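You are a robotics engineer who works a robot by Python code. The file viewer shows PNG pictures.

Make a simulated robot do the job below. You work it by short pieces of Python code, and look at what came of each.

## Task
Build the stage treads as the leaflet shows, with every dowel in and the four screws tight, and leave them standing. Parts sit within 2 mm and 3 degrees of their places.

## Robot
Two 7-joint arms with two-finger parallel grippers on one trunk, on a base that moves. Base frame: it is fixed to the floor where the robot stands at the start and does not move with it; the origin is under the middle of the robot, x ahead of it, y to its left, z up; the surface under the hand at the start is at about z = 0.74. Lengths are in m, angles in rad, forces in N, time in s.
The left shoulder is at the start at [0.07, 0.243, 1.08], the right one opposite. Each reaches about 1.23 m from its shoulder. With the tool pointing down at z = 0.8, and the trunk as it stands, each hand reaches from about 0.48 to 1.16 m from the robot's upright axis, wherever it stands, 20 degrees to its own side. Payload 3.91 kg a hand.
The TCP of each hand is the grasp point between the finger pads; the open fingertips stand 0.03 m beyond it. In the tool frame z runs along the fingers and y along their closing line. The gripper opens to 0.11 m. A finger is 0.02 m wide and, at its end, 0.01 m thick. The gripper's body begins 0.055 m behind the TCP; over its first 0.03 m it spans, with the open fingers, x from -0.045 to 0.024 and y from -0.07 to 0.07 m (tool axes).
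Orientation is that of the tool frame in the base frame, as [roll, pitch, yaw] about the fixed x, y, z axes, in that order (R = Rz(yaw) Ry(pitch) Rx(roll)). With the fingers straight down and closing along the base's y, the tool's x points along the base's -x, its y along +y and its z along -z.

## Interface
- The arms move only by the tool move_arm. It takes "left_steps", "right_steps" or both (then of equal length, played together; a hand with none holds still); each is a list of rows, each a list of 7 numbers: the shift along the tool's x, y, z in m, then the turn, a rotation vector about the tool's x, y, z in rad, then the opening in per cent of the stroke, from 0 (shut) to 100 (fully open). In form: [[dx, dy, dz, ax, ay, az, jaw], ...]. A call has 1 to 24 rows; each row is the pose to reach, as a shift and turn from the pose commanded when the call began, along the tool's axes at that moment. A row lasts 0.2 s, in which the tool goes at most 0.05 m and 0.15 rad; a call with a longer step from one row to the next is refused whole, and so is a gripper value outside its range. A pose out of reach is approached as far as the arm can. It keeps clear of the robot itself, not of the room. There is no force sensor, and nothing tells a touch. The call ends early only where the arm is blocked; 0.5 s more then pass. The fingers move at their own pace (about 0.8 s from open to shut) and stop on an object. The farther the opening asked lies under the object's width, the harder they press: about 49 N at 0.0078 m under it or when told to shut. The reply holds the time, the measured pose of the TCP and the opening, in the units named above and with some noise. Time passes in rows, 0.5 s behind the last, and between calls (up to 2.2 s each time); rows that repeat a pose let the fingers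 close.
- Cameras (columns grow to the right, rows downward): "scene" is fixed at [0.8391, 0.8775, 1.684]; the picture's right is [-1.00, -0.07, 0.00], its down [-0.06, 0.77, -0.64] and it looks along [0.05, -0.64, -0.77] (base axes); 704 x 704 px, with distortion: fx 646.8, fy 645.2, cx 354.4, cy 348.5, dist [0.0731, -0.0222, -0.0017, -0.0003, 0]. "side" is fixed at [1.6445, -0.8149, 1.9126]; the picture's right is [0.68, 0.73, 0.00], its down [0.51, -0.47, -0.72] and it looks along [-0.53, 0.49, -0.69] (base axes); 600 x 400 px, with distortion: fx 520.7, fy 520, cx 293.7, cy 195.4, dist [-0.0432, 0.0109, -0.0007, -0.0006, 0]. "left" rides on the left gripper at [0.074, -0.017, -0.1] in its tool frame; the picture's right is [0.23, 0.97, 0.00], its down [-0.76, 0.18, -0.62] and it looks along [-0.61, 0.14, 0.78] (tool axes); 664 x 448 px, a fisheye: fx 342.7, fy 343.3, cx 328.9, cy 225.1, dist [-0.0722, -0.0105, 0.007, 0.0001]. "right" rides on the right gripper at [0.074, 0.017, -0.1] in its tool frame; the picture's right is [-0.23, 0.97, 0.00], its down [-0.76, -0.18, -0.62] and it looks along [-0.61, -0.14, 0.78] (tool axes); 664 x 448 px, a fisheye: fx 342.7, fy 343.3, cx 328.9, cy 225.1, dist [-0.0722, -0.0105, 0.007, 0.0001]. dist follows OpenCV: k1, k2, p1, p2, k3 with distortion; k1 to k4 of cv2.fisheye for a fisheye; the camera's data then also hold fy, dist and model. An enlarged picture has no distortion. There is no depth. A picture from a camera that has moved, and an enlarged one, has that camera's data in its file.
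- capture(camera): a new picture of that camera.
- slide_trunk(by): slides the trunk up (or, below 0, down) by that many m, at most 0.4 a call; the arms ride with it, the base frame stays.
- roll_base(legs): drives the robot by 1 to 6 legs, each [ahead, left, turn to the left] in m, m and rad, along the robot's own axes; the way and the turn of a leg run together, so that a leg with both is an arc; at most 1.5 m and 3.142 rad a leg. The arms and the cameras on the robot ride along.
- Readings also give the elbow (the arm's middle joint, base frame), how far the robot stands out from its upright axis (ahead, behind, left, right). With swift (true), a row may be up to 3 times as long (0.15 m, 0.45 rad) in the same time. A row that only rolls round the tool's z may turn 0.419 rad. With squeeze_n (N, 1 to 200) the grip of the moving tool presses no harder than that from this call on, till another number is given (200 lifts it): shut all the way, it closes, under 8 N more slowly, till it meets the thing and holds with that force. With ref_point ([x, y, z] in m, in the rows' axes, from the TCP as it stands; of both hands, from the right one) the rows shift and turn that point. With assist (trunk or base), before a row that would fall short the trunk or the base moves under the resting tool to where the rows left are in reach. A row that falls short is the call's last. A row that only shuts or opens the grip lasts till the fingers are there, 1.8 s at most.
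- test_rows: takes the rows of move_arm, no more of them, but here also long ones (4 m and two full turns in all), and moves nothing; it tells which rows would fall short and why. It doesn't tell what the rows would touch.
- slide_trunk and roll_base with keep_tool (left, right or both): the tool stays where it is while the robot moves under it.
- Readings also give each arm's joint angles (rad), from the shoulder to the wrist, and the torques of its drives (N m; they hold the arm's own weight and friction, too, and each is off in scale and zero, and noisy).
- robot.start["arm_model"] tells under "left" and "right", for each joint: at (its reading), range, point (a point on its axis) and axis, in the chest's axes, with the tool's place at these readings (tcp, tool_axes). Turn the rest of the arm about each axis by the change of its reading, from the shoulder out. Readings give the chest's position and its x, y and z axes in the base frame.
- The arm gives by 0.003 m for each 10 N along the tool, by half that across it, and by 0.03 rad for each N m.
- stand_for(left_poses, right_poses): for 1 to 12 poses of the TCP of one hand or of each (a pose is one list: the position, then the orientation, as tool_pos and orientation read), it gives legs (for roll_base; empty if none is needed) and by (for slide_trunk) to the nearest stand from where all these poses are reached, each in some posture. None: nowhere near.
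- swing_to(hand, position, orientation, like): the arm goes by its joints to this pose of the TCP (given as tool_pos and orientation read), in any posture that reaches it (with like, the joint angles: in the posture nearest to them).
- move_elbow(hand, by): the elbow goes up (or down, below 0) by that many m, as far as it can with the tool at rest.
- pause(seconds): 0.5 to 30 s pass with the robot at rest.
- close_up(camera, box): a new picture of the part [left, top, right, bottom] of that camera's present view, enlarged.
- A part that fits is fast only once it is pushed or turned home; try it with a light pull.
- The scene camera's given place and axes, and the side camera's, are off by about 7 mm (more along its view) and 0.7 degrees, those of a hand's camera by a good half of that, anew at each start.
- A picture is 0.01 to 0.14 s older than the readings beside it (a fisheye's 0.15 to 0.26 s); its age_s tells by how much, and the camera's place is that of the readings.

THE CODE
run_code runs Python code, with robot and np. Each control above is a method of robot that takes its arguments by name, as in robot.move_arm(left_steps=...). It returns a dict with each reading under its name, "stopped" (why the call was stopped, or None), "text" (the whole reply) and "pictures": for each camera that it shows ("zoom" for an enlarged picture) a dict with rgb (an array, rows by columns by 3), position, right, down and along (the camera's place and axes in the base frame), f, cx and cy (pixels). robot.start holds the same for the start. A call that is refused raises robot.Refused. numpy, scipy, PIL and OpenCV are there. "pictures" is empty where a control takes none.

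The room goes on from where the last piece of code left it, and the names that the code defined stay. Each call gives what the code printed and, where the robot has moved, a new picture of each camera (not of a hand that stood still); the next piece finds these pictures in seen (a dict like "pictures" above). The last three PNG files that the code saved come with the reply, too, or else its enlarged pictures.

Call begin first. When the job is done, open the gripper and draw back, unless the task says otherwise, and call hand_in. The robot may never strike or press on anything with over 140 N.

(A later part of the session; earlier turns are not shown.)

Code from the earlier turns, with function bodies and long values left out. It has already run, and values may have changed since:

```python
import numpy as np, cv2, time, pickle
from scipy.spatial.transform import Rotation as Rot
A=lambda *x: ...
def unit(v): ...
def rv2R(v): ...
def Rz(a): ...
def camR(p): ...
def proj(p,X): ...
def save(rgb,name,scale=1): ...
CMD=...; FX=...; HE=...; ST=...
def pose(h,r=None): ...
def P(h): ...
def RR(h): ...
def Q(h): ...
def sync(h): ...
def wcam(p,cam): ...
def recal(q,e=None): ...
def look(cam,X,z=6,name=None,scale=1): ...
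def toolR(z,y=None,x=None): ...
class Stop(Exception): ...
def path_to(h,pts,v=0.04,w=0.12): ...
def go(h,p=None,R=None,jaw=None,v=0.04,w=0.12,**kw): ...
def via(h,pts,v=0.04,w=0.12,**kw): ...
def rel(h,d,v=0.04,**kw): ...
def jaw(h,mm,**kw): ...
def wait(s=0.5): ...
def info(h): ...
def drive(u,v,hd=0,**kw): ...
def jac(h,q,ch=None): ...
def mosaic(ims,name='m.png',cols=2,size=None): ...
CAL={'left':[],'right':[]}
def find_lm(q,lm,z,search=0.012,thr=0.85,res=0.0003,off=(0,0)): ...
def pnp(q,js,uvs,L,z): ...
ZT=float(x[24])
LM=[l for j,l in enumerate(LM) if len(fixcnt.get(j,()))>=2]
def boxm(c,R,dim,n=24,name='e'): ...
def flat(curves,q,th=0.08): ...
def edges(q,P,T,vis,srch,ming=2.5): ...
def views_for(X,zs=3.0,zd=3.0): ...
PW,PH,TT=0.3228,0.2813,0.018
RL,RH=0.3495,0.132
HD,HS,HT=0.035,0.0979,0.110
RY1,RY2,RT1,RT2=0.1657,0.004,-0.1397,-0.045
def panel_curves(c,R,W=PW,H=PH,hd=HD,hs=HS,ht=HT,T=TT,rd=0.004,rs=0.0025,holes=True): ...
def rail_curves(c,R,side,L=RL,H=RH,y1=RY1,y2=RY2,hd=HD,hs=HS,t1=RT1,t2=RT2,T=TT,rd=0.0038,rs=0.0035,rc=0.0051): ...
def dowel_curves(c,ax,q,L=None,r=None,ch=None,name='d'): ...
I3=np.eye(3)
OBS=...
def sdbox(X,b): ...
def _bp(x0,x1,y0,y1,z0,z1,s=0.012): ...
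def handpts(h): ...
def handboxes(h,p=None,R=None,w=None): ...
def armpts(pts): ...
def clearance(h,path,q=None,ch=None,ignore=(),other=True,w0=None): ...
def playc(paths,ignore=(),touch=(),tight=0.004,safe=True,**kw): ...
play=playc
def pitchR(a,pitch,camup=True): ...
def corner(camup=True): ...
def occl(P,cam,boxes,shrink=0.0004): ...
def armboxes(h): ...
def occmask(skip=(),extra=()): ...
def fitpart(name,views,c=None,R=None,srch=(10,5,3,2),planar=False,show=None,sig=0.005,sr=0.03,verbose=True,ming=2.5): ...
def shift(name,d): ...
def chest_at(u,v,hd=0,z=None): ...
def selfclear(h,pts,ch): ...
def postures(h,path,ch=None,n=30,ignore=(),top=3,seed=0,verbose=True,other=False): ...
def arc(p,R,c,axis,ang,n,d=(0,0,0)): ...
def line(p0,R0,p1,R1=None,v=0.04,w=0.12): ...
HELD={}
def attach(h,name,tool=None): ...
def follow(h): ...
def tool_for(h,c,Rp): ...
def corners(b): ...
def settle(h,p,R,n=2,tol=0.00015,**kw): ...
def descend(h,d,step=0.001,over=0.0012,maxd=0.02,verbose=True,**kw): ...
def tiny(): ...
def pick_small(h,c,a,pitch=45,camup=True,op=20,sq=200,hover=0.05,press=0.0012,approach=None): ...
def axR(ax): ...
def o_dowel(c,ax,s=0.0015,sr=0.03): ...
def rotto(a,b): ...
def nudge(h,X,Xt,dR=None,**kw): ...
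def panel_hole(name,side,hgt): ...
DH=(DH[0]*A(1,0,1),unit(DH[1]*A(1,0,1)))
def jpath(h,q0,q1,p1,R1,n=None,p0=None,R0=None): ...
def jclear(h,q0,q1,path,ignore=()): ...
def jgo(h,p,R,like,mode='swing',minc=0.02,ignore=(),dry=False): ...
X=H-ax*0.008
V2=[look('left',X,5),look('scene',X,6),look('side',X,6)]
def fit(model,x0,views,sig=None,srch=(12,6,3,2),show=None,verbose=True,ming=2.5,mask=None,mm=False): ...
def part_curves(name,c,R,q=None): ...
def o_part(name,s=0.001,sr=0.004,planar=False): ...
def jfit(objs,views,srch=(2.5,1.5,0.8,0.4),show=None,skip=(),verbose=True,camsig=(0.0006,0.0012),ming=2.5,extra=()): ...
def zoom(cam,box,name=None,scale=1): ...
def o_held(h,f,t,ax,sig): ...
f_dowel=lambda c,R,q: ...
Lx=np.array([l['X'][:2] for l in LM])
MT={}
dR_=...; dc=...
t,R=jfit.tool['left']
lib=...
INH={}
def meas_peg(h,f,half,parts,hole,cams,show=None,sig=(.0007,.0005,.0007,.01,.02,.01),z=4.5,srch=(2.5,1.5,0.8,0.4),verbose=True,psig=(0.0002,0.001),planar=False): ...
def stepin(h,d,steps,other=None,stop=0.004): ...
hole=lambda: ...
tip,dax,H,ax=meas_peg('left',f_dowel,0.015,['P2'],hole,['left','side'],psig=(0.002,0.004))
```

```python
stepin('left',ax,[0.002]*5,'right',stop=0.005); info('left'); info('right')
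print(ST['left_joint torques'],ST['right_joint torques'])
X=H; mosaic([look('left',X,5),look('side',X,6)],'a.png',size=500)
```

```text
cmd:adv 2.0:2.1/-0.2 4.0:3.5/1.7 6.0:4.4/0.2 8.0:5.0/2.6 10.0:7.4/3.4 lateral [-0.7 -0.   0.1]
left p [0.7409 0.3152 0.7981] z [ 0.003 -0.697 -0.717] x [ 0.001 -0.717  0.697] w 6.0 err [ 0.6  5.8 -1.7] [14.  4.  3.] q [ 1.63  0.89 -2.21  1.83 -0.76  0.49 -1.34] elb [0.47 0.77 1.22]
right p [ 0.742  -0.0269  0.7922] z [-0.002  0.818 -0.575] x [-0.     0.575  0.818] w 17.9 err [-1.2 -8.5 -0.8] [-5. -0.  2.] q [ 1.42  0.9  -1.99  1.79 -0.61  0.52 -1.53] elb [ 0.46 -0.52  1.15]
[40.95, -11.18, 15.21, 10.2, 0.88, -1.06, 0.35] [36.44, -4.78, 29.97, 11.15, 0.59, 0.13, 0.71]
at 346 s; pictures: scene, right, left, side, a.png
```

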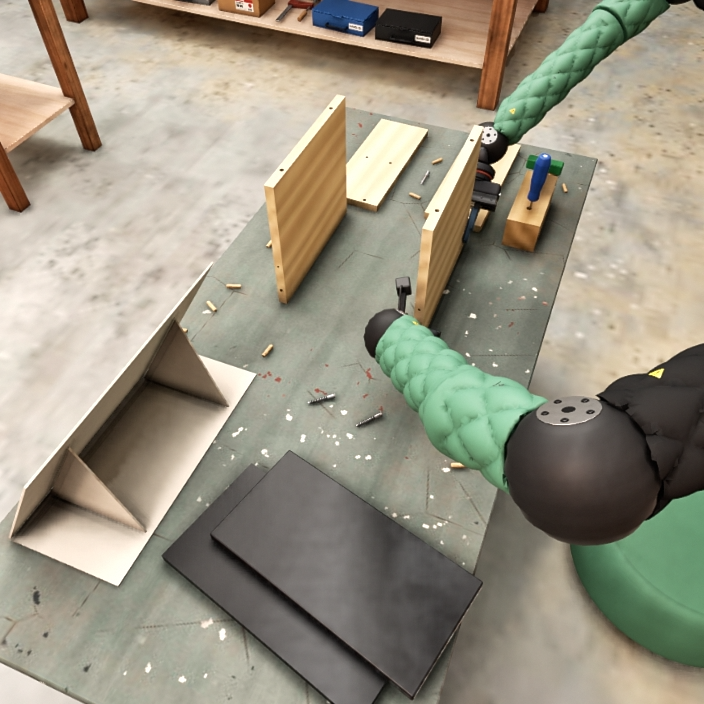

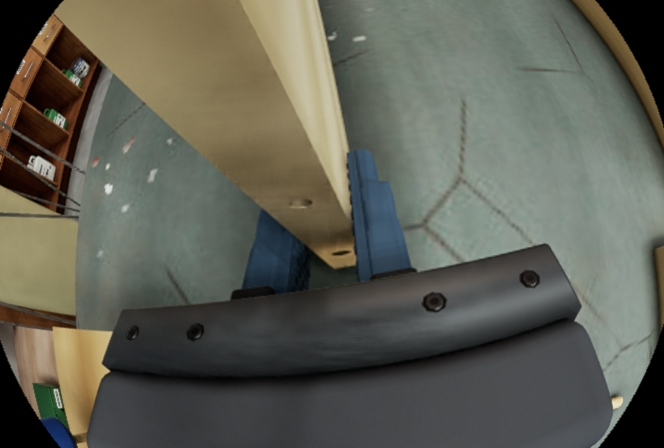

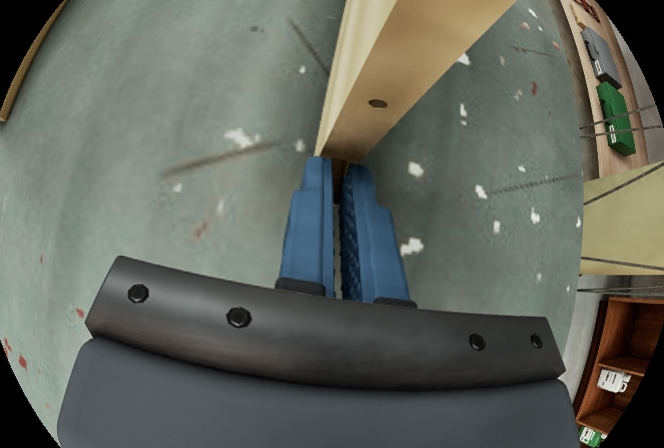

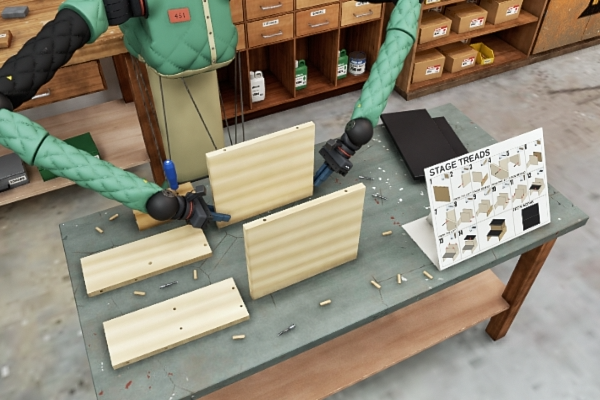

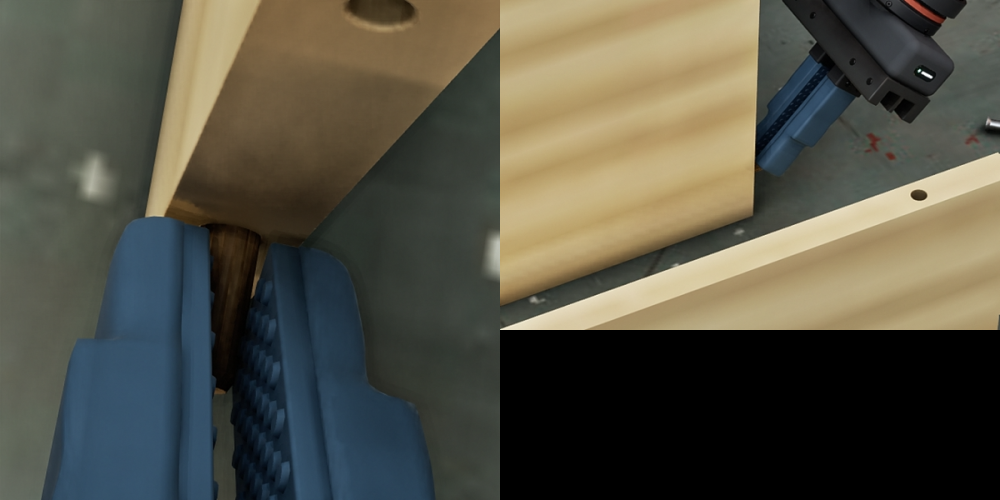

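```python
lib=r'''
def tau(h): return A(ST[h+'_joint torques'])
def force(h,t0,n=1):
    """force the hand exerts (W), from the change of the drive torques"""
    J=jac(h,Q(h))[:3]; w=1/A(1.2,1.2,0.8,0.9,0.2,0.2,0.2); return np.linalg.lstsq(J.T*w[:,None],(tau(h)-t0)*w,rcond=None)[0]
def stepin(h,d,steps,other=None,stop=0.004,fmax=70):
    d=unit(d); p0=P(h); c0=CMD[h][0].copy(); o0=P(other) if other else None; out=[]; s=0; t0=tau(h); stepin.log=[]
    for st in steps:
        s+=st; go(h,c0+d*s,safe=False); dp=P(h)-p0; adv=dp@d; F=force(h,t0)@d; oa=(P(other)-o0)@d if other else 0
        out.append('%.1f:%.1f'%(s*1000,adv*1000)+('/%.1f'%(oa*1000) if other else '')+'(%.0fN)'%F); stepin.log.append((s,adv,oa,F))
        if s-adv>stop or F>fmax: break
    print('cmd:adv',' '.join(out),'lateral',((dp-d*adv)*1000).round(1)); return adv,s-adv
TIP=A(0,0,0.03)
'''
open('lib2.py','a').write(lib); exec(lib)
rel('left',-ax*0.012,v=0.004,safe=False); info('left'); info('right')
jaw('left',18,safe=False); rel('left',-ax*0.03+A(0,0,0.005),v=0.01,safe=False)
R=pitchR(np.arctan2(ax[1],ax[0]),20); go('left',H-ax*0.045-R@TIP,R,0); wait()
V=views_for(OBS['P2'][0],2.4,3); fitpart('P2',V,sig=0.002,sr=0.01); H,ax=panel_hole('P2',1,HD)
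V=[look('left',H-ax*0.01,5),look('side',H,6)]
(dc,dR_),_=jfit([o_dowel(H-ax*0.005,ax,0.002,0.02),o_part('P2',0.0002,0.001)],V,show='a.png'); print('out',-(dc-dR_[:,2]*0.015-H)@ax,(dc-H)*1000,dR_[:,2])
```

```text
left p [0.7387 0.3207 0.7983] z [ 0.004 -0.705 -0.709] x [-0.002 -0.709  0.705] w 6.0 err [-1.6 -0.7 -1.5] [2. 1. 2.] q [ 1.61  0.9  -2.19  1.83 -0.75  0.5  -1.36] elb [0.46 0.77 1.22]
right p [ 0.742  -0.0217  0.7919] z [-0.003  0.819 -0.574] x [-0.003  0.574  0.819] w 18.1 err [-1.3 -3.2 -1.1] [-4. -2.  4.] q [ 1.42  0.89 -1.99  1.79 -0.61  0.52 -1.52] elb [ 0.46 -0.52  1.15]
fit inliers [(245, 257), (239, 247)] sd [0.07 0.1  0.11 0.75 0.56 0.48]
P2 [0.741  0.1293 0.8804] moved [-1.2  2.5 -1.  -0.9 -1.   2.8]
inl [(66, 72), (58, 58)] | d [-0.0, 0.1, -0.3, -0.9, -0.0, -2.9] [-0.0, 0.1, 0.1, 0.2, 0.4, -0.0] [-0.0, 0.8, 0.2, -0.1, -0.2, -0.1] | sd [0.2, 0.24, 0.33] [0.15, 0.14, 0.17] [0.19, 0.35, 0.42]
out 0.02011265038541201 [-0.0336  5.1124 -0.3112] [ 0.002  -1.      0.0015]
at 351 s; pictures: scene, right, left, side, a.png
```

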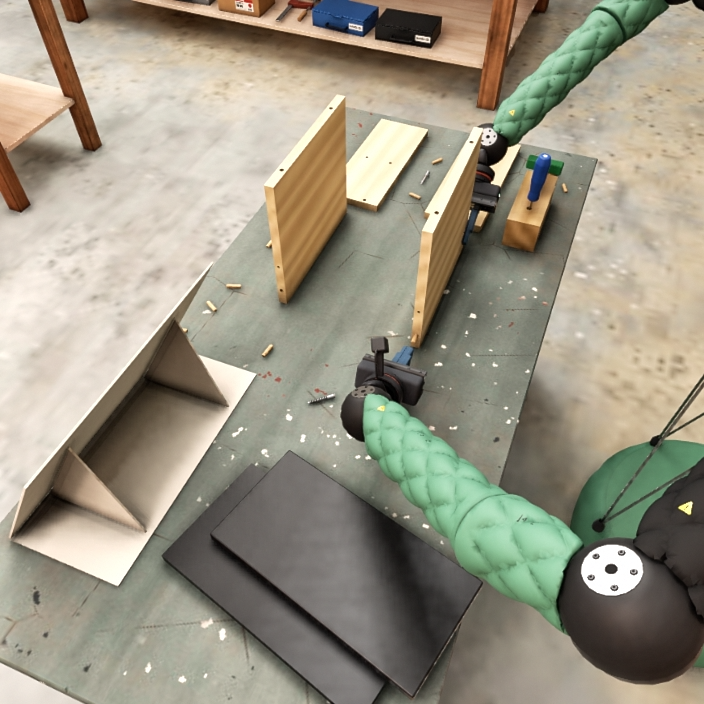

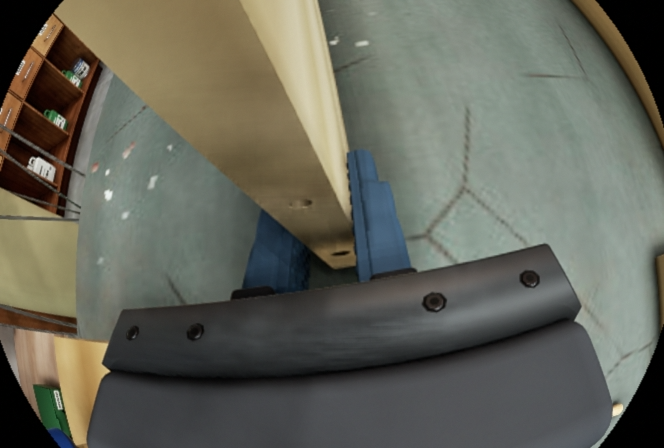

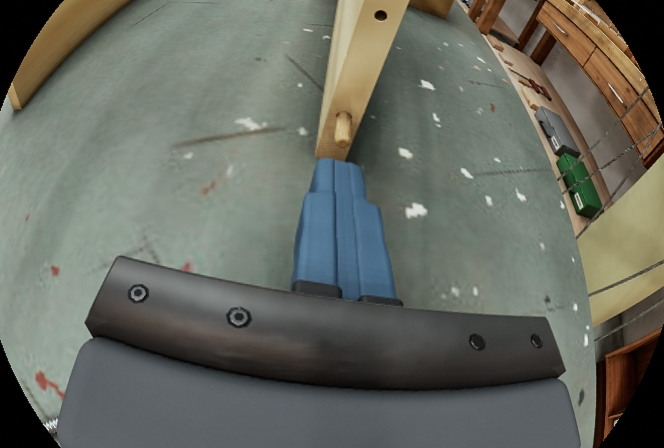

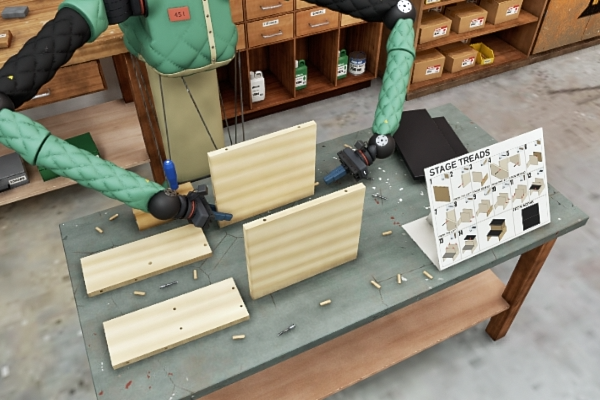

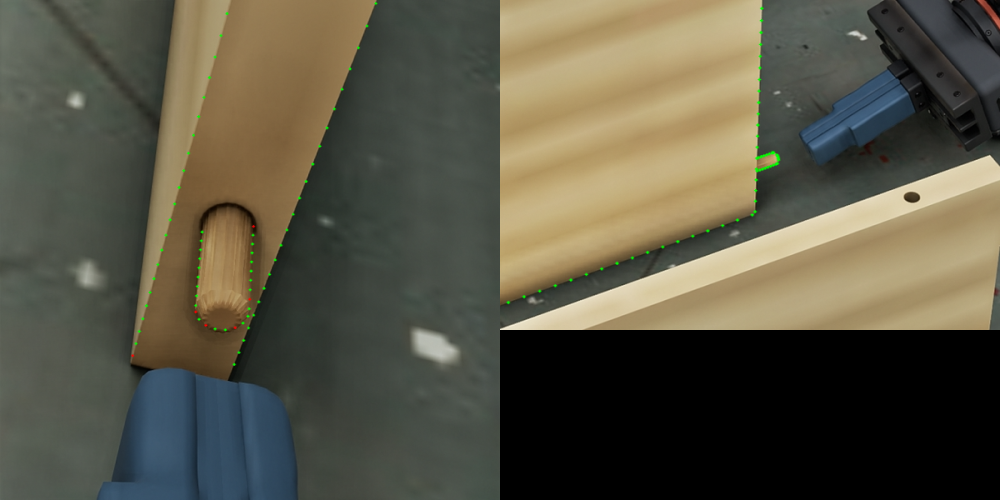

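```python
t,R=jfit.tool['left']; nudge('left',t+R@TIP,H-ax*0.024+A(0,0,0.001),v=0.01)
stepin('left',ax,[0.003]*12,'right',stop=0.02,fmax=55); info('left'); info('right')
print([(round((a-o)*1000,1),round(F)) for s,a,o,F in stepin.log]); tiny()
```

```text
cmd:adv 3.0:2.7/-0.0(0N) 6.0:4.1/0.1(6N) 9.0:4.2/0.8(9N) 12.0:5.9/1.3(14N) 15.0:7.1/2.5(17N) 18.0:9.1/4.3(19N) 21.0:11.0/4.5(22N) 24.0:13.1/6.2(23N) 27.0:15.7/7.3(26N) 30.0:17.5/8.5(26N) 33.0:21.4/8.4(32N) 36.0:21.7/9.7(31N) lateral [2.5 0.  0.1]
left p [0.7415 0.3206 0.7874] z [ 0.007 -0.938 -0.346] x [ 0.005 -0.346  0.938] w 0.0 err [ 1.3 15.3  0. ] [5. 2. 7.] q [ 1.22  0.98 -1.8   1.71 -0.28  0.68 -1.91] elb [0.41 0.8  1.1 ]
right p [ 0.7424 -0.0309  0.792 ] z [-0.003  0.817 -0.576] x [0.    0.576 0.817] w 17.8 err [ -0.9 -12.5  -1. ] [-6.  1.  2.] q [ 1.42  0.91 -1.99  1.78 -0.61  0.53 -1.53] elb [ 0.45 -0.52  1.15]
[(np.float64(2.7), 0), (np.float64(3.9), 6), (np.float64(3.4), 9), (np.float64(4.6), 14), (np.float64(4.5), 17), (np.float64(4.8), 19), (np.float64(6.5), 22), (np.float64(6.9), 23), (np.float64(8.4), 26), (np.float64(8.9), 26), (np.float64(13.0), 32), (np.float64(12.0), 31)]
at 358 s; pictures: scene, right, left, side, t.png
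```

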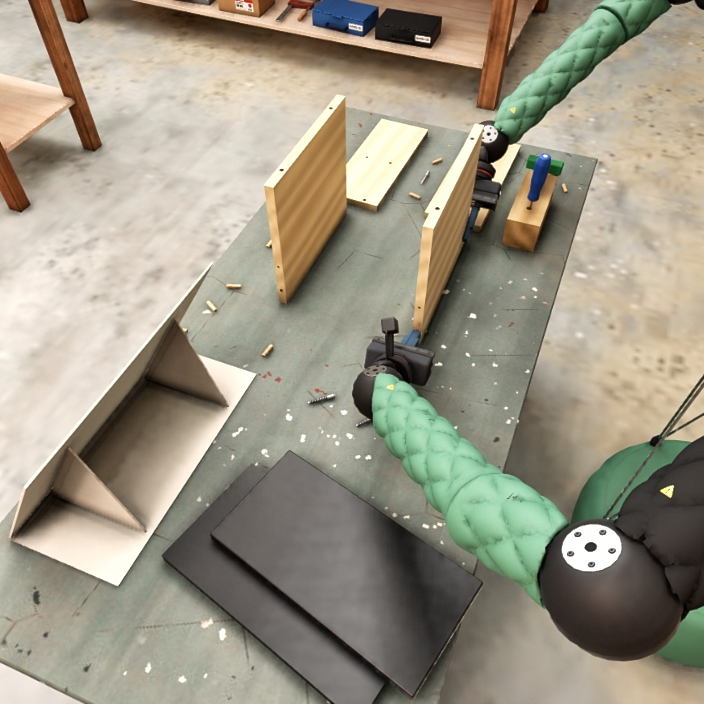

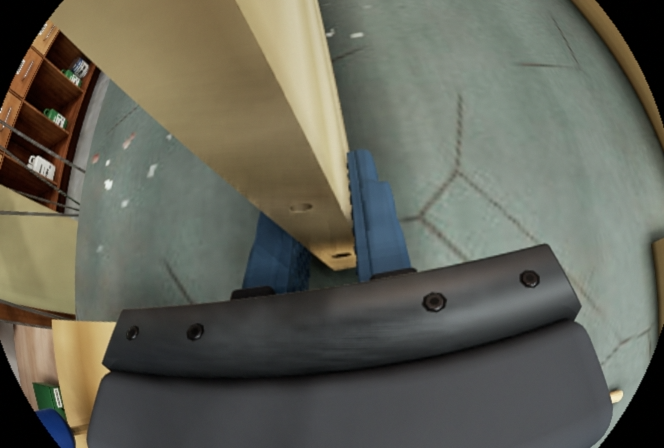

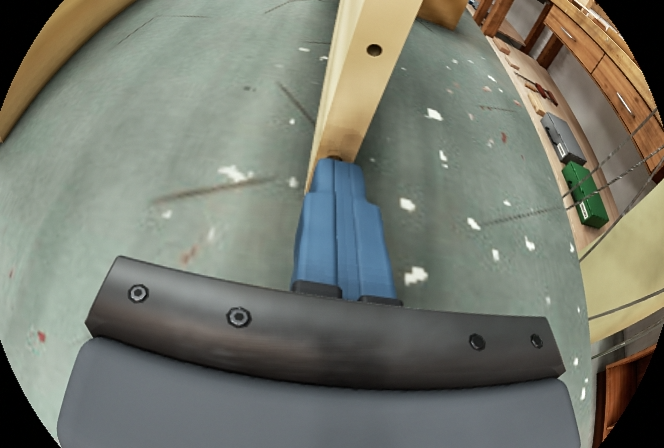

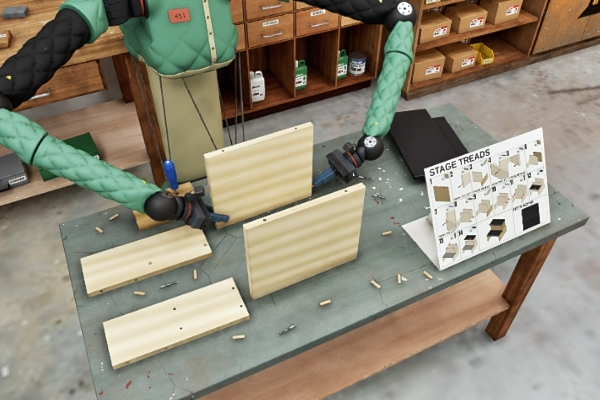

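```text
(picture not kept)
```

```python
stepin('left',ax,[0.003]*5,'right',stop=0.008,fmax=20)
print([(round(float(a-o)*1000,1),round(F)) for s,a,o,F in stepin.log]); info('left'); info('right')
rel('left',-ax*0.065,v=0.008,safe=False); wait(); info('right')
V=views_for(OBS['P2'][0],2.4,3); fitpart('P2',V,sig=0.002,sr=0.01); H,ax=panel_hole('P2',1,HD)
V=[look('left',H-ax*0.01,5),look('side',H,6)]
(dc,dR_),_=jfit([o_dowel(H+ax*0.004,ax,0.002,0.02),o_part('P2',0.0002,0.001)],V,show='a.png'); print('out',-(dc-dR_[:,2]*0.015-H)@ax,(dc-H)*1000,dR_[:,2])
```

```text
cmd:adv 3.0:2.9/0.3(5N) 6.0:3.2/1.8(7N) 9.0:3.5/2.3(10N) 12.0:7.6/4.3(12N) 15.0:9.1/5.5(16N) lateral [-0.8 -0.   0.8]
[(2.6, 5), (1.3, 7), (1.1, 10), (3.3, 12), (3.6, 16)]
left p [0.7407 0.3115 0.7882] z [ 0.014 -0.937 -0.35 ] x [ 0.006 -0.35   0.937] w 0.0 err [ 0.4 21.1  0.8] [ 9.  1. 13.] q [ 1.22  0.97 -1.8   1.72 -0.28  0.65 -1.9 ] elb [0.41 0.79 1.1 ]
right p [ 0.7436 -0.0364  0.7911] z [-0.003  0.817 -0.576] x [-0.     0.576  0.817] w 17.8 err [  0.3 -18.   -1.9] [-6.  0.  3.] q [ 1.42  0.91 -1.98  1.78 -0.61  0.54 -1.54] elb [ 0.45 -0.53  1.16]
right p [ 0.7424 -0.0203  0.7924] z [ 0.002  0.818 -0.575] x [0.001 0.575 0.818] w 17.9 err [-0.9 -1.9 -0.6] [-5. -1. -2.] q [ 1.42  0.89 -1.99  1.79 -0.61  0.51 -1.52] elb [ 0.46 -0.52  1.15]
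fit inliers [(240, 256), (231, 245)] sd [0.07 0.11 0.11 0.77 0.57 0.48]
P2 [0.742  0.1272 0.8804] moved [ 1.  -2.1 -0.   0.1 -0.1 -4.9]
inl [(48, 76), (48, 48)] | d [-0.1, -0.9, -0.0, -0.6, -0.0, -1.8] [-0.0, 0.1, 0.1, 0.2, 0.4, -0.2] [-0.3, -0.2, 0.6, -0.2, -0.2, -0.1] | sd [0.25, 0.21, 0.33] [0.16, 0.14, 0.17] [0.2, 0.42, 0.38]
out 0.010110537280693823 [-0.118  -4.8895 -0.0317] [-0.0017 -1.      0.001 ]
at 363 s; pictures: scene, right, left, side, a.png
```

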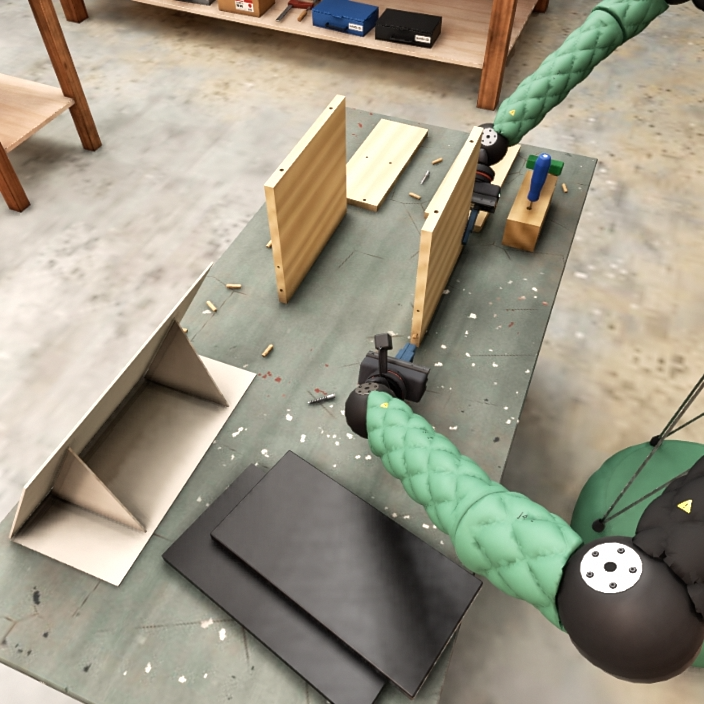

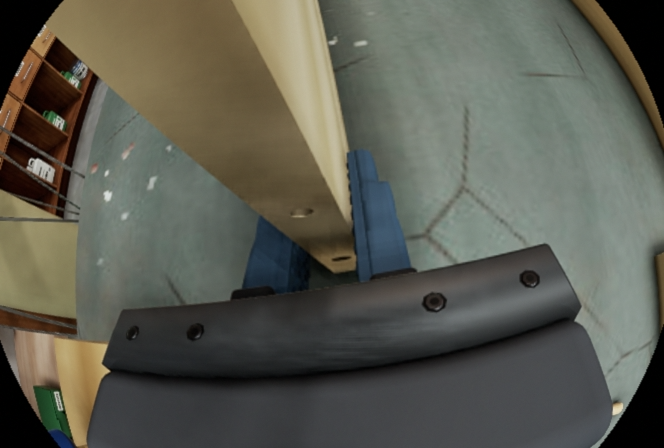

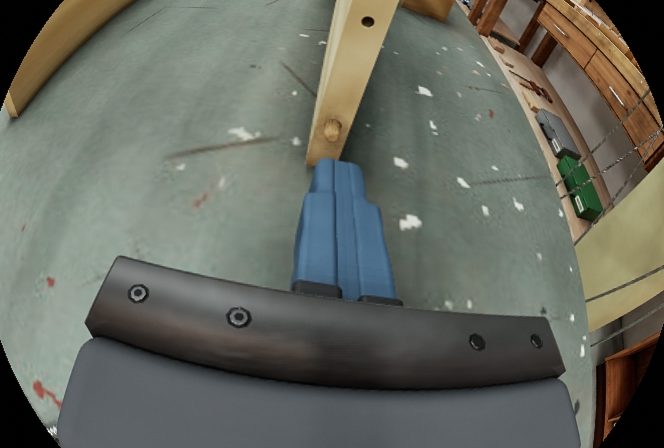

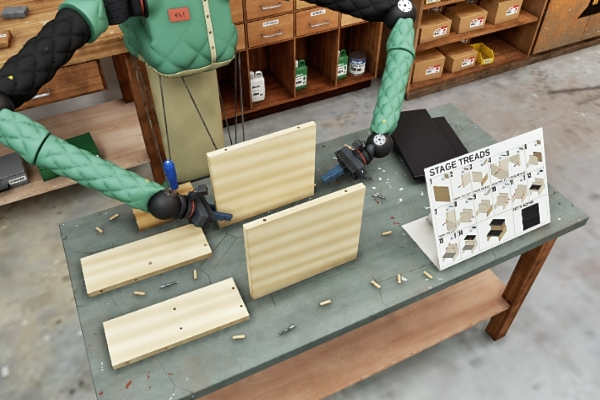

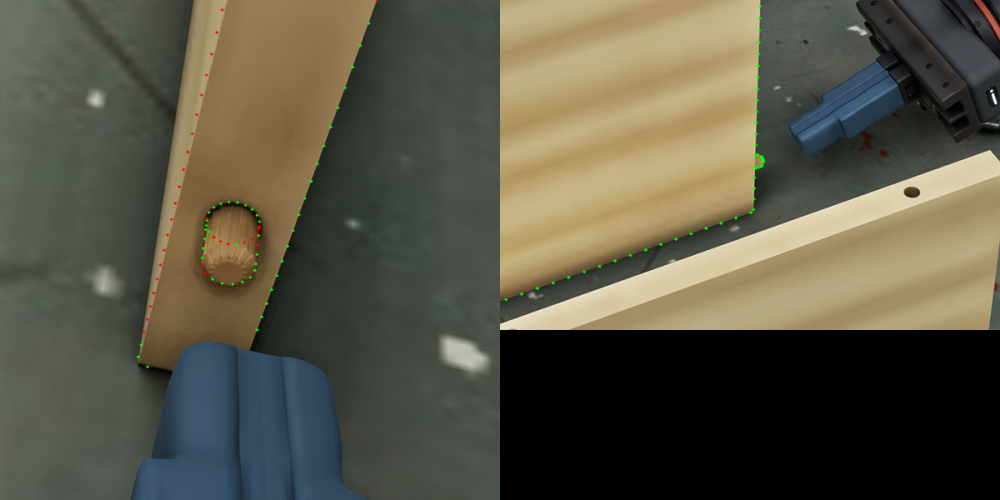

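```python
via('left',[(CMD['left'][0]+A(0,0.03,0.03),None),([0.68,0.62,1.0],pitchR(-np.pi/2,45))])
ex=OBS['P2'][1][:,0]; jaw('right',40,safe=False); rel('right',-ex*0.06+A(0,0,0.02),v=0.02,touch=['P2'])
c,Rr,_=OBS['RL']; ey=Rr[:,1]; R=pitchR(np.arctan2(ey[1],ey[0]),45); k=c+ey*(RL/2+0.0195); k[2]=ZT+0.005; pg=k-R@corner()
via('right',[(pg+A(0,-0.01,0.05),R,75),(pg+A(0,0,0.025),R)]); sync('right'); settle('right',pg+A(0,0,0.025),R,1); rel('right',[0,0,-0.025],v=0.01)
rel('right',-ey*0.096,v=0.012,touch=['RL']); info('right'); shift('RL',-ey*0.09)
rel('right',ey*0.005+A(0,0,0.06),v=0.02,touch=['RL']); go('right',[0.78,-0.45,0.98],pitchR(np.pi/2,30),32)
V=[look('scene',OBS['RL'][0],4),look('side',OBS['RL'][0],3)]; fitpart('RL',V,planar=True,srch=(16,8,4,2),show='a.png')
c,Rr,_=OBS['RL']; R=toolR(Rr[:,1],x=Rr[:,2]); pg=c-Rr[:,1]*(RL/2-0.022)+Rr[:,2]*0.02; pre=pg-R[:,2]*0.075; print(pg)
R2=toolR(Rr[:,1],x=[0,0,1]); R3=toolR([1,0,0],x=[0,0,1]); R4=toolR([1,1,0],x=[0,0,1])
path=[(pre,R,None)]+line(pre,R,pg)+line(pg,R,pg+A(0,0,0.12))+line(pg+A(0,0,0.12),R,pg+A(0,0,0.14),R2)+line(pg+A(0,0,0.14),R2,A(0.76,-0.5,1.15))+line(A(0.76,-0.5,1.15),R2,A(0.68,-0.1,1.15),R4)+line(A(0.68,-0.1,1.15),R4,A(0.58,0.335,1.15),R3)+line(A(0.58,0.335,1.15),R3,A(0.58,0.335,0.83))
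o=postures('right',path,n=12,ignore=['RL']); print(Q('right'))
```

```text
right p [ 0.7749 -0.1771  0.775 ] z [ 0.023  0.71  -0.704] x [0.024 0.703 0.71 ] w 82.5 err [1.4 1.5 2.9] [5. 0. 5.] q [ 1.48  1.   -2.06  1.65 -0.69  0.68 -1.54] elb [ 0.42 -0.55  1.18]
fit inliers [(148, 159), (240, 240)] sd [0.06 0.08 0.01 0.01 0.01 0.55]
RL [ 0.7683 -0.3464  0.7485] moved [1.3 6.2 0.  0.  0.  3.1]
[ 0.783  -0.4997  0.7485]
 none
[ 1.51   1.278 -1.778  1.389 -0.463  1.347 -1.758]
at 378 s; pictures: scene, right, left, side, a.png
```

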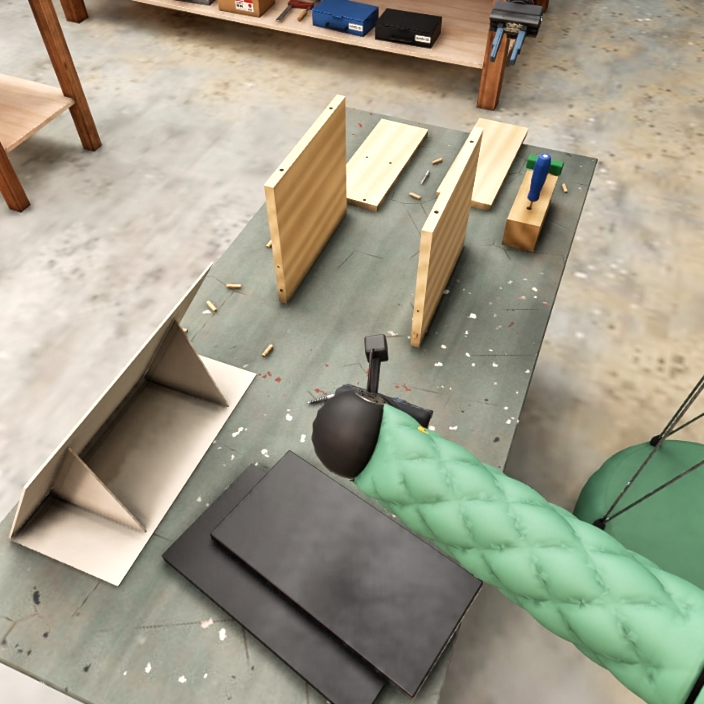

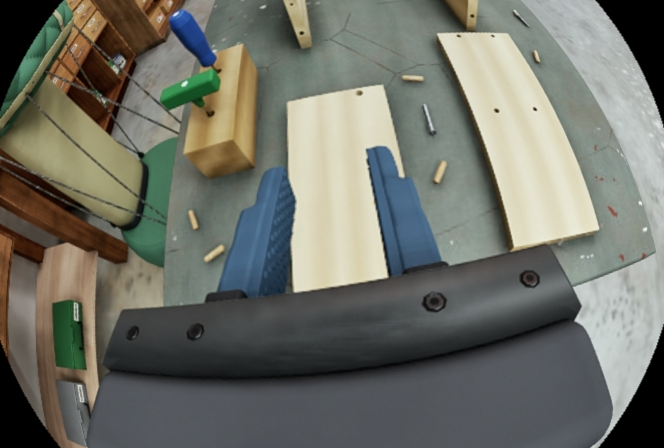

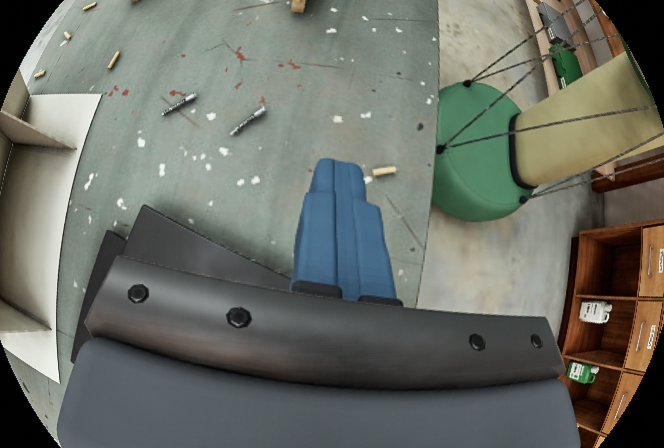

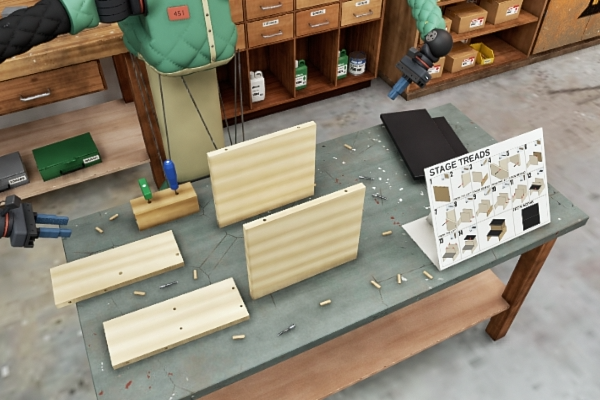

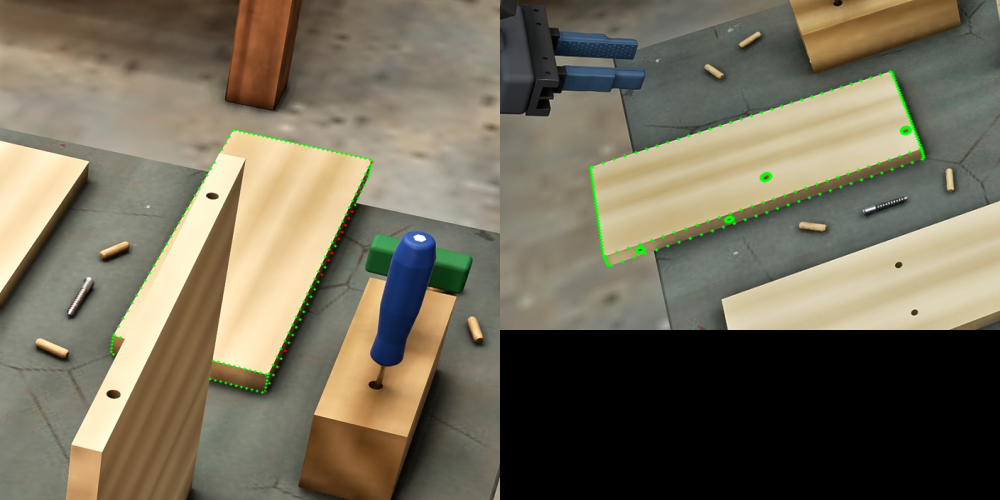

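```python
path1=[(pre,R,None)]+line(pre,R,pg)+line(pg,R,pg+A(0,0,0.12))+line(pg+A(0,0,0.12),R,pg+A(0,0,0.14),R2)+line(pg+A(0,0,0.14),R2,A(0.76,-0.5,1.12))
for b in((0.03,0.12),(0.05,-0.1),(0.15,-0.1)): print(b); postures('right',path1,chest_at(*b),n=10,ignore=['RL'],top=2)
R5=toolR([0.3,1,0],x=[0,0,1])
for b in((-0.03,0.12),(-0.05,0.3),(-0.1,0.45)):
    path2=[(A(0.6,0.1,1.12),R5,None)]+line(A(0.6,0.1,1.12),R5,A(0.58,0.335,1.10),R4)+line(A(0.58,0.335,1.10),R4,A(0.58,0.335,0.90))+line(A(0.58,0.335,0.90),R4,A(0.58,0.335,0.86),R3)+line(A(0.58,0.335,0.86),R3,A(0.58,0.335,0.83))
    print(b); postures('right',path2,chest_at(*b),n=14,ignore=['RL'],top=2)
```

```text
(0.03, 0.12)
 none
(0.05, -0.1)
 1.63 [ 0.59  0.97 -0.95  1.15 -0.32  1.46 -0.43] -> [ 0.56  1.16 -0.48  1.76 -0.39  1.18 -1.38] marg 0.57 j6 j6 1.18 clr 0.174 self 0.25 jump 0.10
 1.63 [ 0.87  1.03 -1.46  1.15 -0.04  1.42 -0.6 ] -> [ 0.97  1.3  -1.04  1.76 -0.14  1.12 -1.6 ] marg 0.60 j6 j6 1.12 clr 0.174 self 0.27 jump 0.10
(0.15, -0.1)
 1.63 [ 0.23  1.04 -0.62  1.4  -0.41  1.4  -0.39] -> [ 0.11  1.15 -0.01  1.97 -0.46  1.17 -1.29] marg 0.54 j4 j6 1.17 clr 0.174 self 0.23 jump 0.10
 1.63 [ 0.48  1.15 -1.03  1.4  -0.2   1.35 -0.55] -> [ 0.42  1.45 -0.54  1.97 -0.11  1.08 -1.65] marg 0.54 j4 j6 1.08 clr 0.174 self 0.26 jump 0.10
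(-0.03, 0.12)
 1.00 [ 1.26  0.97 -1.45  2.25 -0.02  0.01 -1.78] -> [ 0.59  0.14 -1.45  1.83 -0.95 -1.54 -1.74] marg 0.21 j4 j6 0.00 clr 0.065 self 0.13 jump 0.19
 0.77 [ 1.26  0.97 -1.46  2.25  0.39  0.01 -2.19] -> [ 0.24  0.03 -1.1   1.83 -1.19 -1.19 -1.94] marg 0.21 j4 j6 0.00 clr 0.065 self 0.02 jump 0.20
(-0.05, 0.3)
 0.91 [ 1.36  1.27 -1.57  2.17  0.15  0.39 -1.91] -> [ 0.08  0.24 -0.85  2.06 -1.09 -0.98 -2.  ] marg 0.13 j4 j6 0.00 clr 0.111 self 0.05 jump 0.20
 0.91 [ 0.9   1.23 -1.04  2.17 -0.3   0.41 -1.5 ] -> [ 0.81  0.49 -1.64  2.06 -0.79 -1.61 -1.53] marg 0.13 j4 j6 0.00 clr 0.111 self 0.22 jump 0.22
(-0.1, 0.45)
 0.98 [ 1.05  1.36 -1.2   1.94 -0.04  0.73 -1.71] -> [ 0.18  0.56 -0.81  2.1  -0.9  -0.97 -1.82] marg 0.19 j4 j6 0.02 clr 0.111 self 0.15 jump 0.19
 0.98 [ 0.8   1.33 -0.9   1.94 -0.16  0.73 -1.6 ] -> [ 0.55  0.74 -1.27  2.1  -0.84 -1.25 -1.55] marg 0.19 j4 j6 0.03 clr 0.111 self 0.22 jump 0.21
at 378 s; pictures: none, as the robot has not moved
```

```python
go('left',[0.55,0.80,1.15],pitchR(-np.pi/2,50)); go('right',[0.76,-0.45,1.0]); drive(0.06,-0.1,0)
via('right',[(pre+A(0,-0.03,0.15),R),(pre,R)]); sync('right'); settle('right',pre,R); info('right')
go('right',CMD['right'][0]+pg-pre+R[:,2]*0.0,v=0.02,touch=['RL']); jaw('right',0,safe=False); info('right'); attach('right','RL')
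rel('right',[0,0,0.03],v=0.01,ignore=['RL'],touch='all'); info('right'); follow('right')
V=[look('scene',OBS['RL'][0],4),look('side',OBS['RL'][0],3)]; fitpart('RL',V,srch=(20,10,4,2)); attach('right','RL'); print(OBS['RL'][1]); tiny()
```

```text
base [ 0.0654 -0.0994 -0.0078]
right p [ 0.783  -0.5754  0.749 ] z [0.034 0.999 0.002] x [ 0.999 -0.034  0.005] w 34.9 err [ 2.  -1.7  0.7] [ 1. -3. -1.] q [ 1.15  1.04 -1.93  1.19  0.2   1.43 -0.78] elb [ 0.41 -0.79  1.09]
Traceback (most recent call last):
  File "code56", line 3, in <module>
    go('right',CMD['right'][0]+pg-pre+R[:,2]*0.0,v=0.02,touch=['RL']); jaw('right',0,safe=False); info('right'); attach('right','RL')
    ~~^^^^^^^^^^^^^^^^^^^^^^^^^^^^^^^^^^^^^^^^^^^^^^^^^^^^^^^^^^^^^^^
Stop: clearance right {('finger', 'table'): (-0.0008, 3)} of 4
at 390 s; pictures: scene, right, left, side
```

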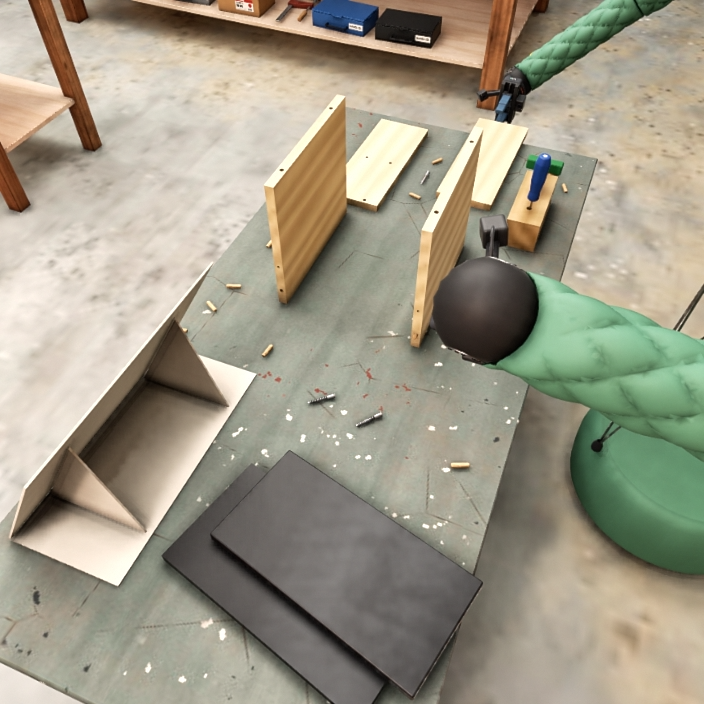

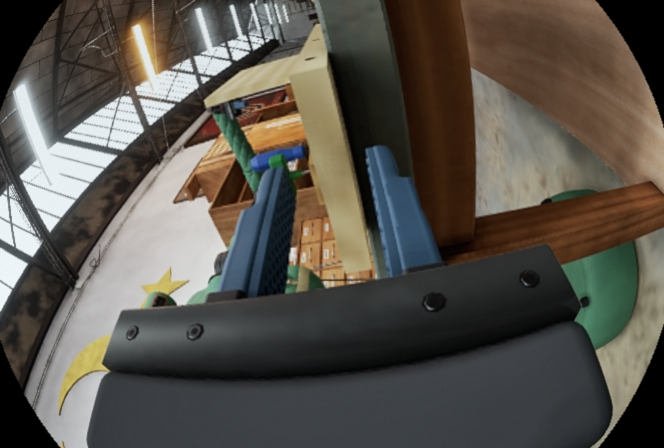

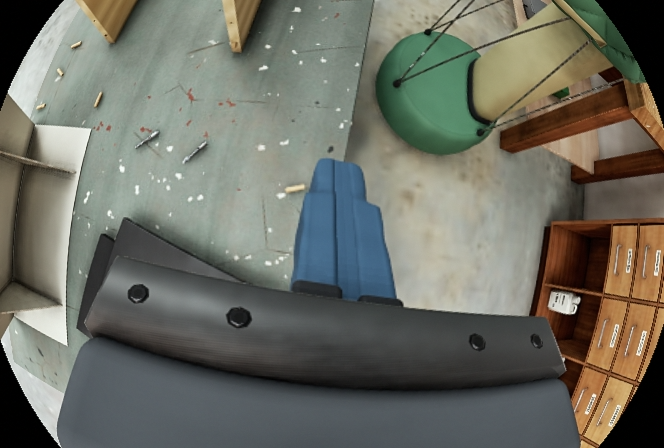

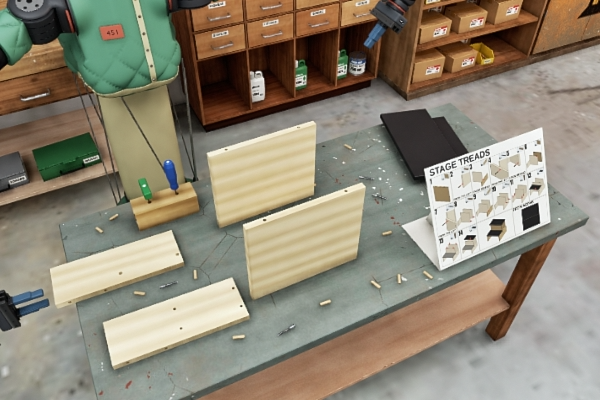

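```python
ey=R[:,2]
go('right',CMD['right'][0]+pg-pre-ey*0.007,v=0.02,touch=['RL']); jaw('right',0,safe=False); attach('right','RL')
rel('right',-ey*0.025,v=0.01,safe=False); follow('right'); jaw('right',30,safe=False); rel('right',ey*0.023,v=0.01,touch=['RL']); jaw('right',0,safe=False); info('right'); attach('right','RL')
rel('right',[0,0,0.03],v=0.01,ignore=['RL'],touch='all'); info('right'); follow('right')
V=[look('scene',OBS['RL'][0],4),look('side',OBS['RL'][0],3)]; fitpart('RL',V,srch=(20,10,4,2)); attach('right','RL'); print(OBS['RL'][1],HELD['right'])
R2=toolR(ey,x=[0,0,1]); p=CMD['right'][0]
via('right',[(p+A(0,0,0.06),None),(p+A(0,0,0.085),R2)],v=0.02,w=0.08,ignore=['RL']); wait(); info('right'); follow('right')
V=[look('scene',OBS['RL'][0],4),look('side',OBS['RL'][0],3)]; fitpart('RL',V,srch=(20,10,4,2),show='a.png'); attach('right','RL'); print(OBS['RL'][1],HELD['right'])
```

```text
right p [ 0.7837 -0.5096  0.7504] z [ 0.032  0.999 -0.002] x [ 0.999 -0.032  0.003] w 17.9 err [ 0.4 -1.9  2.1] [-2. -1.  1.] q [ 1.17  1.02 -1.94  1.3   0.22  1.3  -0.78] elb [ 0.42 -0.78  1.1 ]
right p [ 0.7837 -0.5098  0.7789] z [ 0.033  0.999 -0.011] x [ 0.999 -0.033  0.005] w 17.9 err [ 0.4 -2.1  0.6] [-11.  -3.  -0.] q [ 1.22  1.06 -1.95  1.36  0.2   1.27 -0.76] elb [ 0.41 -0.8   1.11]
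fit inliers [(158, 160), (231, 231)] sd [0.06 0.09 0.08 0.51 1.54 0.53]
RL [ 0.7682 -0.3703  0.7764] moved [-1.7  1.6 -0.2 -5.5 -1.5  1. ]
[[ 0.0032  0.0367  0.9993]
 [-0.0145  0.9992 -0.0367]
 [-0.9999 -0.0144  0.0038]] ('RL', array([-0.0201,  0.0009,  0.139 ]), array([[-0.0013,  0.0039,  1.    ],
       [ 1.    ,  0.0032,  0.0013],
       [-0.0032,  1.    , -0.0039]]))
right p [ 0.7837 -0.5098  0.865 ] z [0.031 1.    0.002] x [-0.002 -0.002  1.   ] w 17.9 err [ 0.4 -2.1  1.7] [ 2. -2.  4.] q [ 1.1   1.16 -1.63  1.49  0.04  1.22 -2.11] elb [ 0.35 -0.82  1.11]
fit inliers [(175, 179), (271, 271)] sd [0.06 0.09 0.08 0.72 1.11 0.48]
RL [ 0.7875 -0.3718  0.8448] moved [-1.5 -0.9 -0.3 -1.2 -1.8  2.5]
[[ 0.9995  0.0317 -0.0029]
 [-0.0317  0.9995 -0.0043]
 [ 0.0028  0.0044  1.    ]] ('RL', array([-0.0204, -0.0006,  0.1381]), array([[ 0.0005,  0.0028,  1.    ],
       [ 1.    ,  0.0007, -0.0005],
       [-0.0007,  1.    , -0.0028]]))
at 403 s; pictures: scene, right, side, a.png
```

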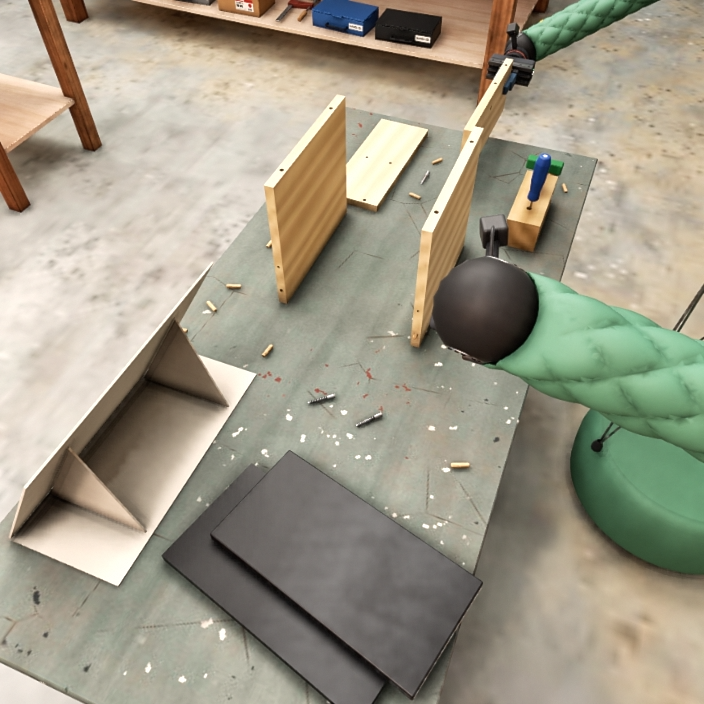

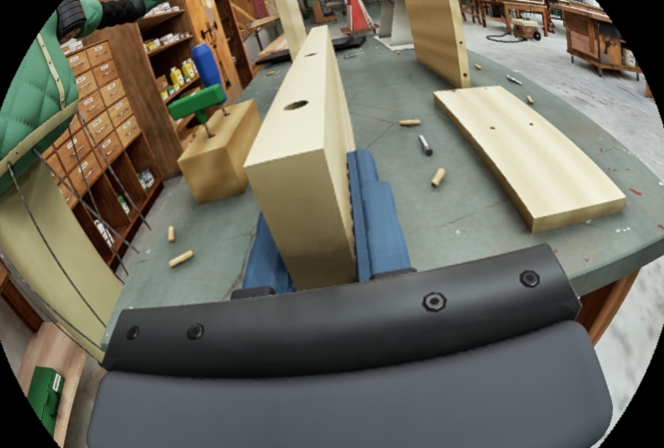

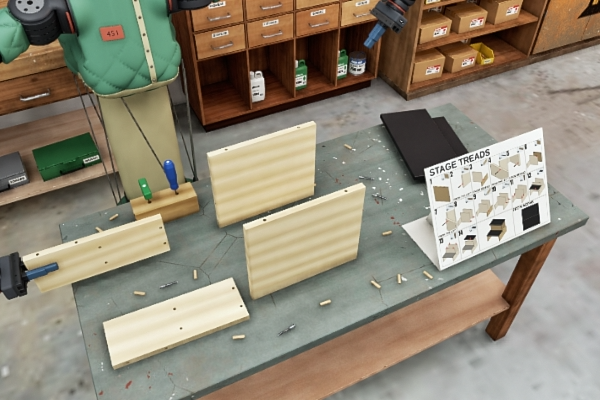

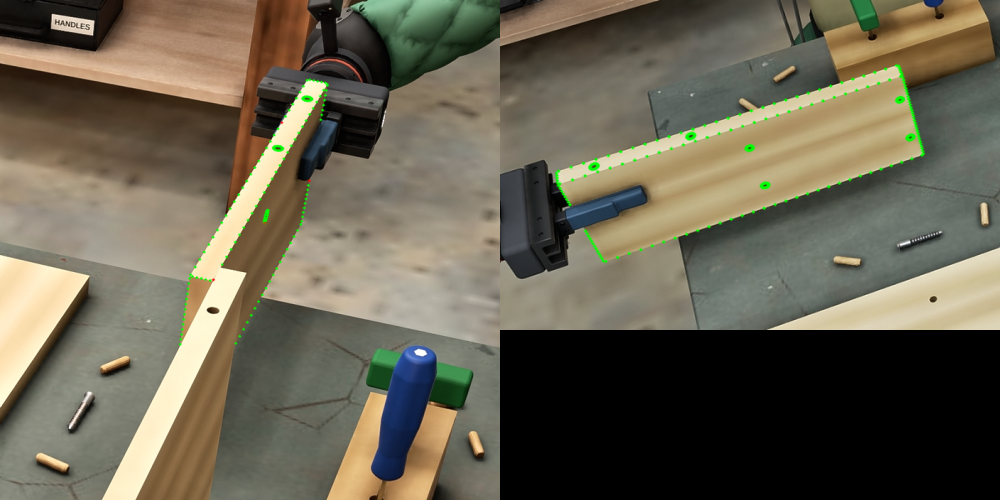

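```python
lib=r'''
def heldclear(h,path,ignore=()):
    name,t,Rr=HELD[h]; d=A(OBS[name][2])/2; X=_bp(-d[0],d[0],-d[1],d[1],-d[2],d[2],0.012)@Rr.T+t; worst={}; o='left' if h=='right' else 'right'
    obs={k:[b] for k,b in OBS.items() if k!=name and k not in ignore}; obs['other']=handboxes(o)+armboxes(o)
    for i,s in enumerate(path):
        W=s[0]+X@s[1].T
        for k,bs in obs.items():
            m=min(sdbox(W,b).min() for b in bs)
            if m<worst.get(k,(9,))[0]: worst[k]=(round(float(m),4),i)
    return worst
def carry(h,pts,v=0.03,w=0.1,minc=0.004,ignore=(),**kw):
    path=path_to(h,pts,v,w); bad={k:x for k,x in heldclear(h,path,ignore).items() if x[0]<minc}
    if bad: raise Stop('held part would touch %s of %d'%(bad,len(path)))
    r=play({h:path},ignore=[HELD[h][0]]+list(ignore),**kw); follow(h); return r
def rail_hole(name,y,hgt,face):
    """face: +1 outer, -1 inner; returns mouth and direction into the hole"""
    c,R,_=OBS[name]; s=(-1 if name=='RL' else 1)*face; return c+R@A(s*TT/2,y,hgt-RH/2),-s*R[:,0]
RA=Rz(-np.pi/2)
'''
open('lib2.py','a').write(lib); exec(lib)
carry('right',[([0.76,-0.5,1.16],None)]); drive(-0.03,0.25,0); follow('right'); info('right'); info('left')
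pf,Rf=tool_for('right',[0.742-RY2,0.325,ZT+RH/2+0.008],RA); print(pf)
R5=toolR([0.3,1,0],x=[0,0,1]); R4=toolR([1,0.8,0],x=[0,0,1])
carry('right',[([0.62,0.1,1.16],R5),([0.60,0.36,1.14],R4),([0.60,0.37,0.95],R4)]); info('right')
carry('right',[([0.60,0.35,0.88],Rf),(pf,Rf)]); info('right'); tiny()
```

```text
base [-0.0276  0.2512 -0.0078]
right p [ 0.6632 -0.1563  1.1575] z [0.036 0.999 0.004] x [-0.001 -0.004  1.   ] w 17.9 err [0. 0. 0.] [0. 0. 0.] q [ 1.4   1.37 -1.49  1.79 -0.01  1.12 -1.66] elb [ 0.18 -0.51  1.2 ]
left p [0.4909 0.9197 1.146 ] z [-0.006 -0.642 -0.767] x [ 0.001 -0.767  0.642] w 0.0 err [0. 0. 0.] [0. 0. 0.] q [ 1.69  1.74 -1.54  1.79 -0.86  1.65 -1.43] elb [-0.01  1.03  1.22]
[0.6    0.3243 0.8342]
right p [0.599  0.3727 0.9511] z [ 0.78   0.625 -0.006] x [0.004 0.005 1.   ] w 17.9 err [-1.   2.7  1.1] [-5.  4.  1.] q [ 0.95  0.56 -1.53  2.19 -0.56 -0.92 -1.64] elb [ 0.42 -0.25  0.95]
right p [0.5997 0.3234 0.837 ] z [ 1.     0.007 -0.008] x [ 0.008 -0.009  1.   ] w 17.9 err [-0.3 -0.9  2.8] [8. 5. 6.] q [ 0.69  0.42 -1.5   2.03 -0.85 -1.53 -1.63] elb [ 0.36 -0.18  0.84]
at 417 s; pictures: scene, right, left, side, t.png
```

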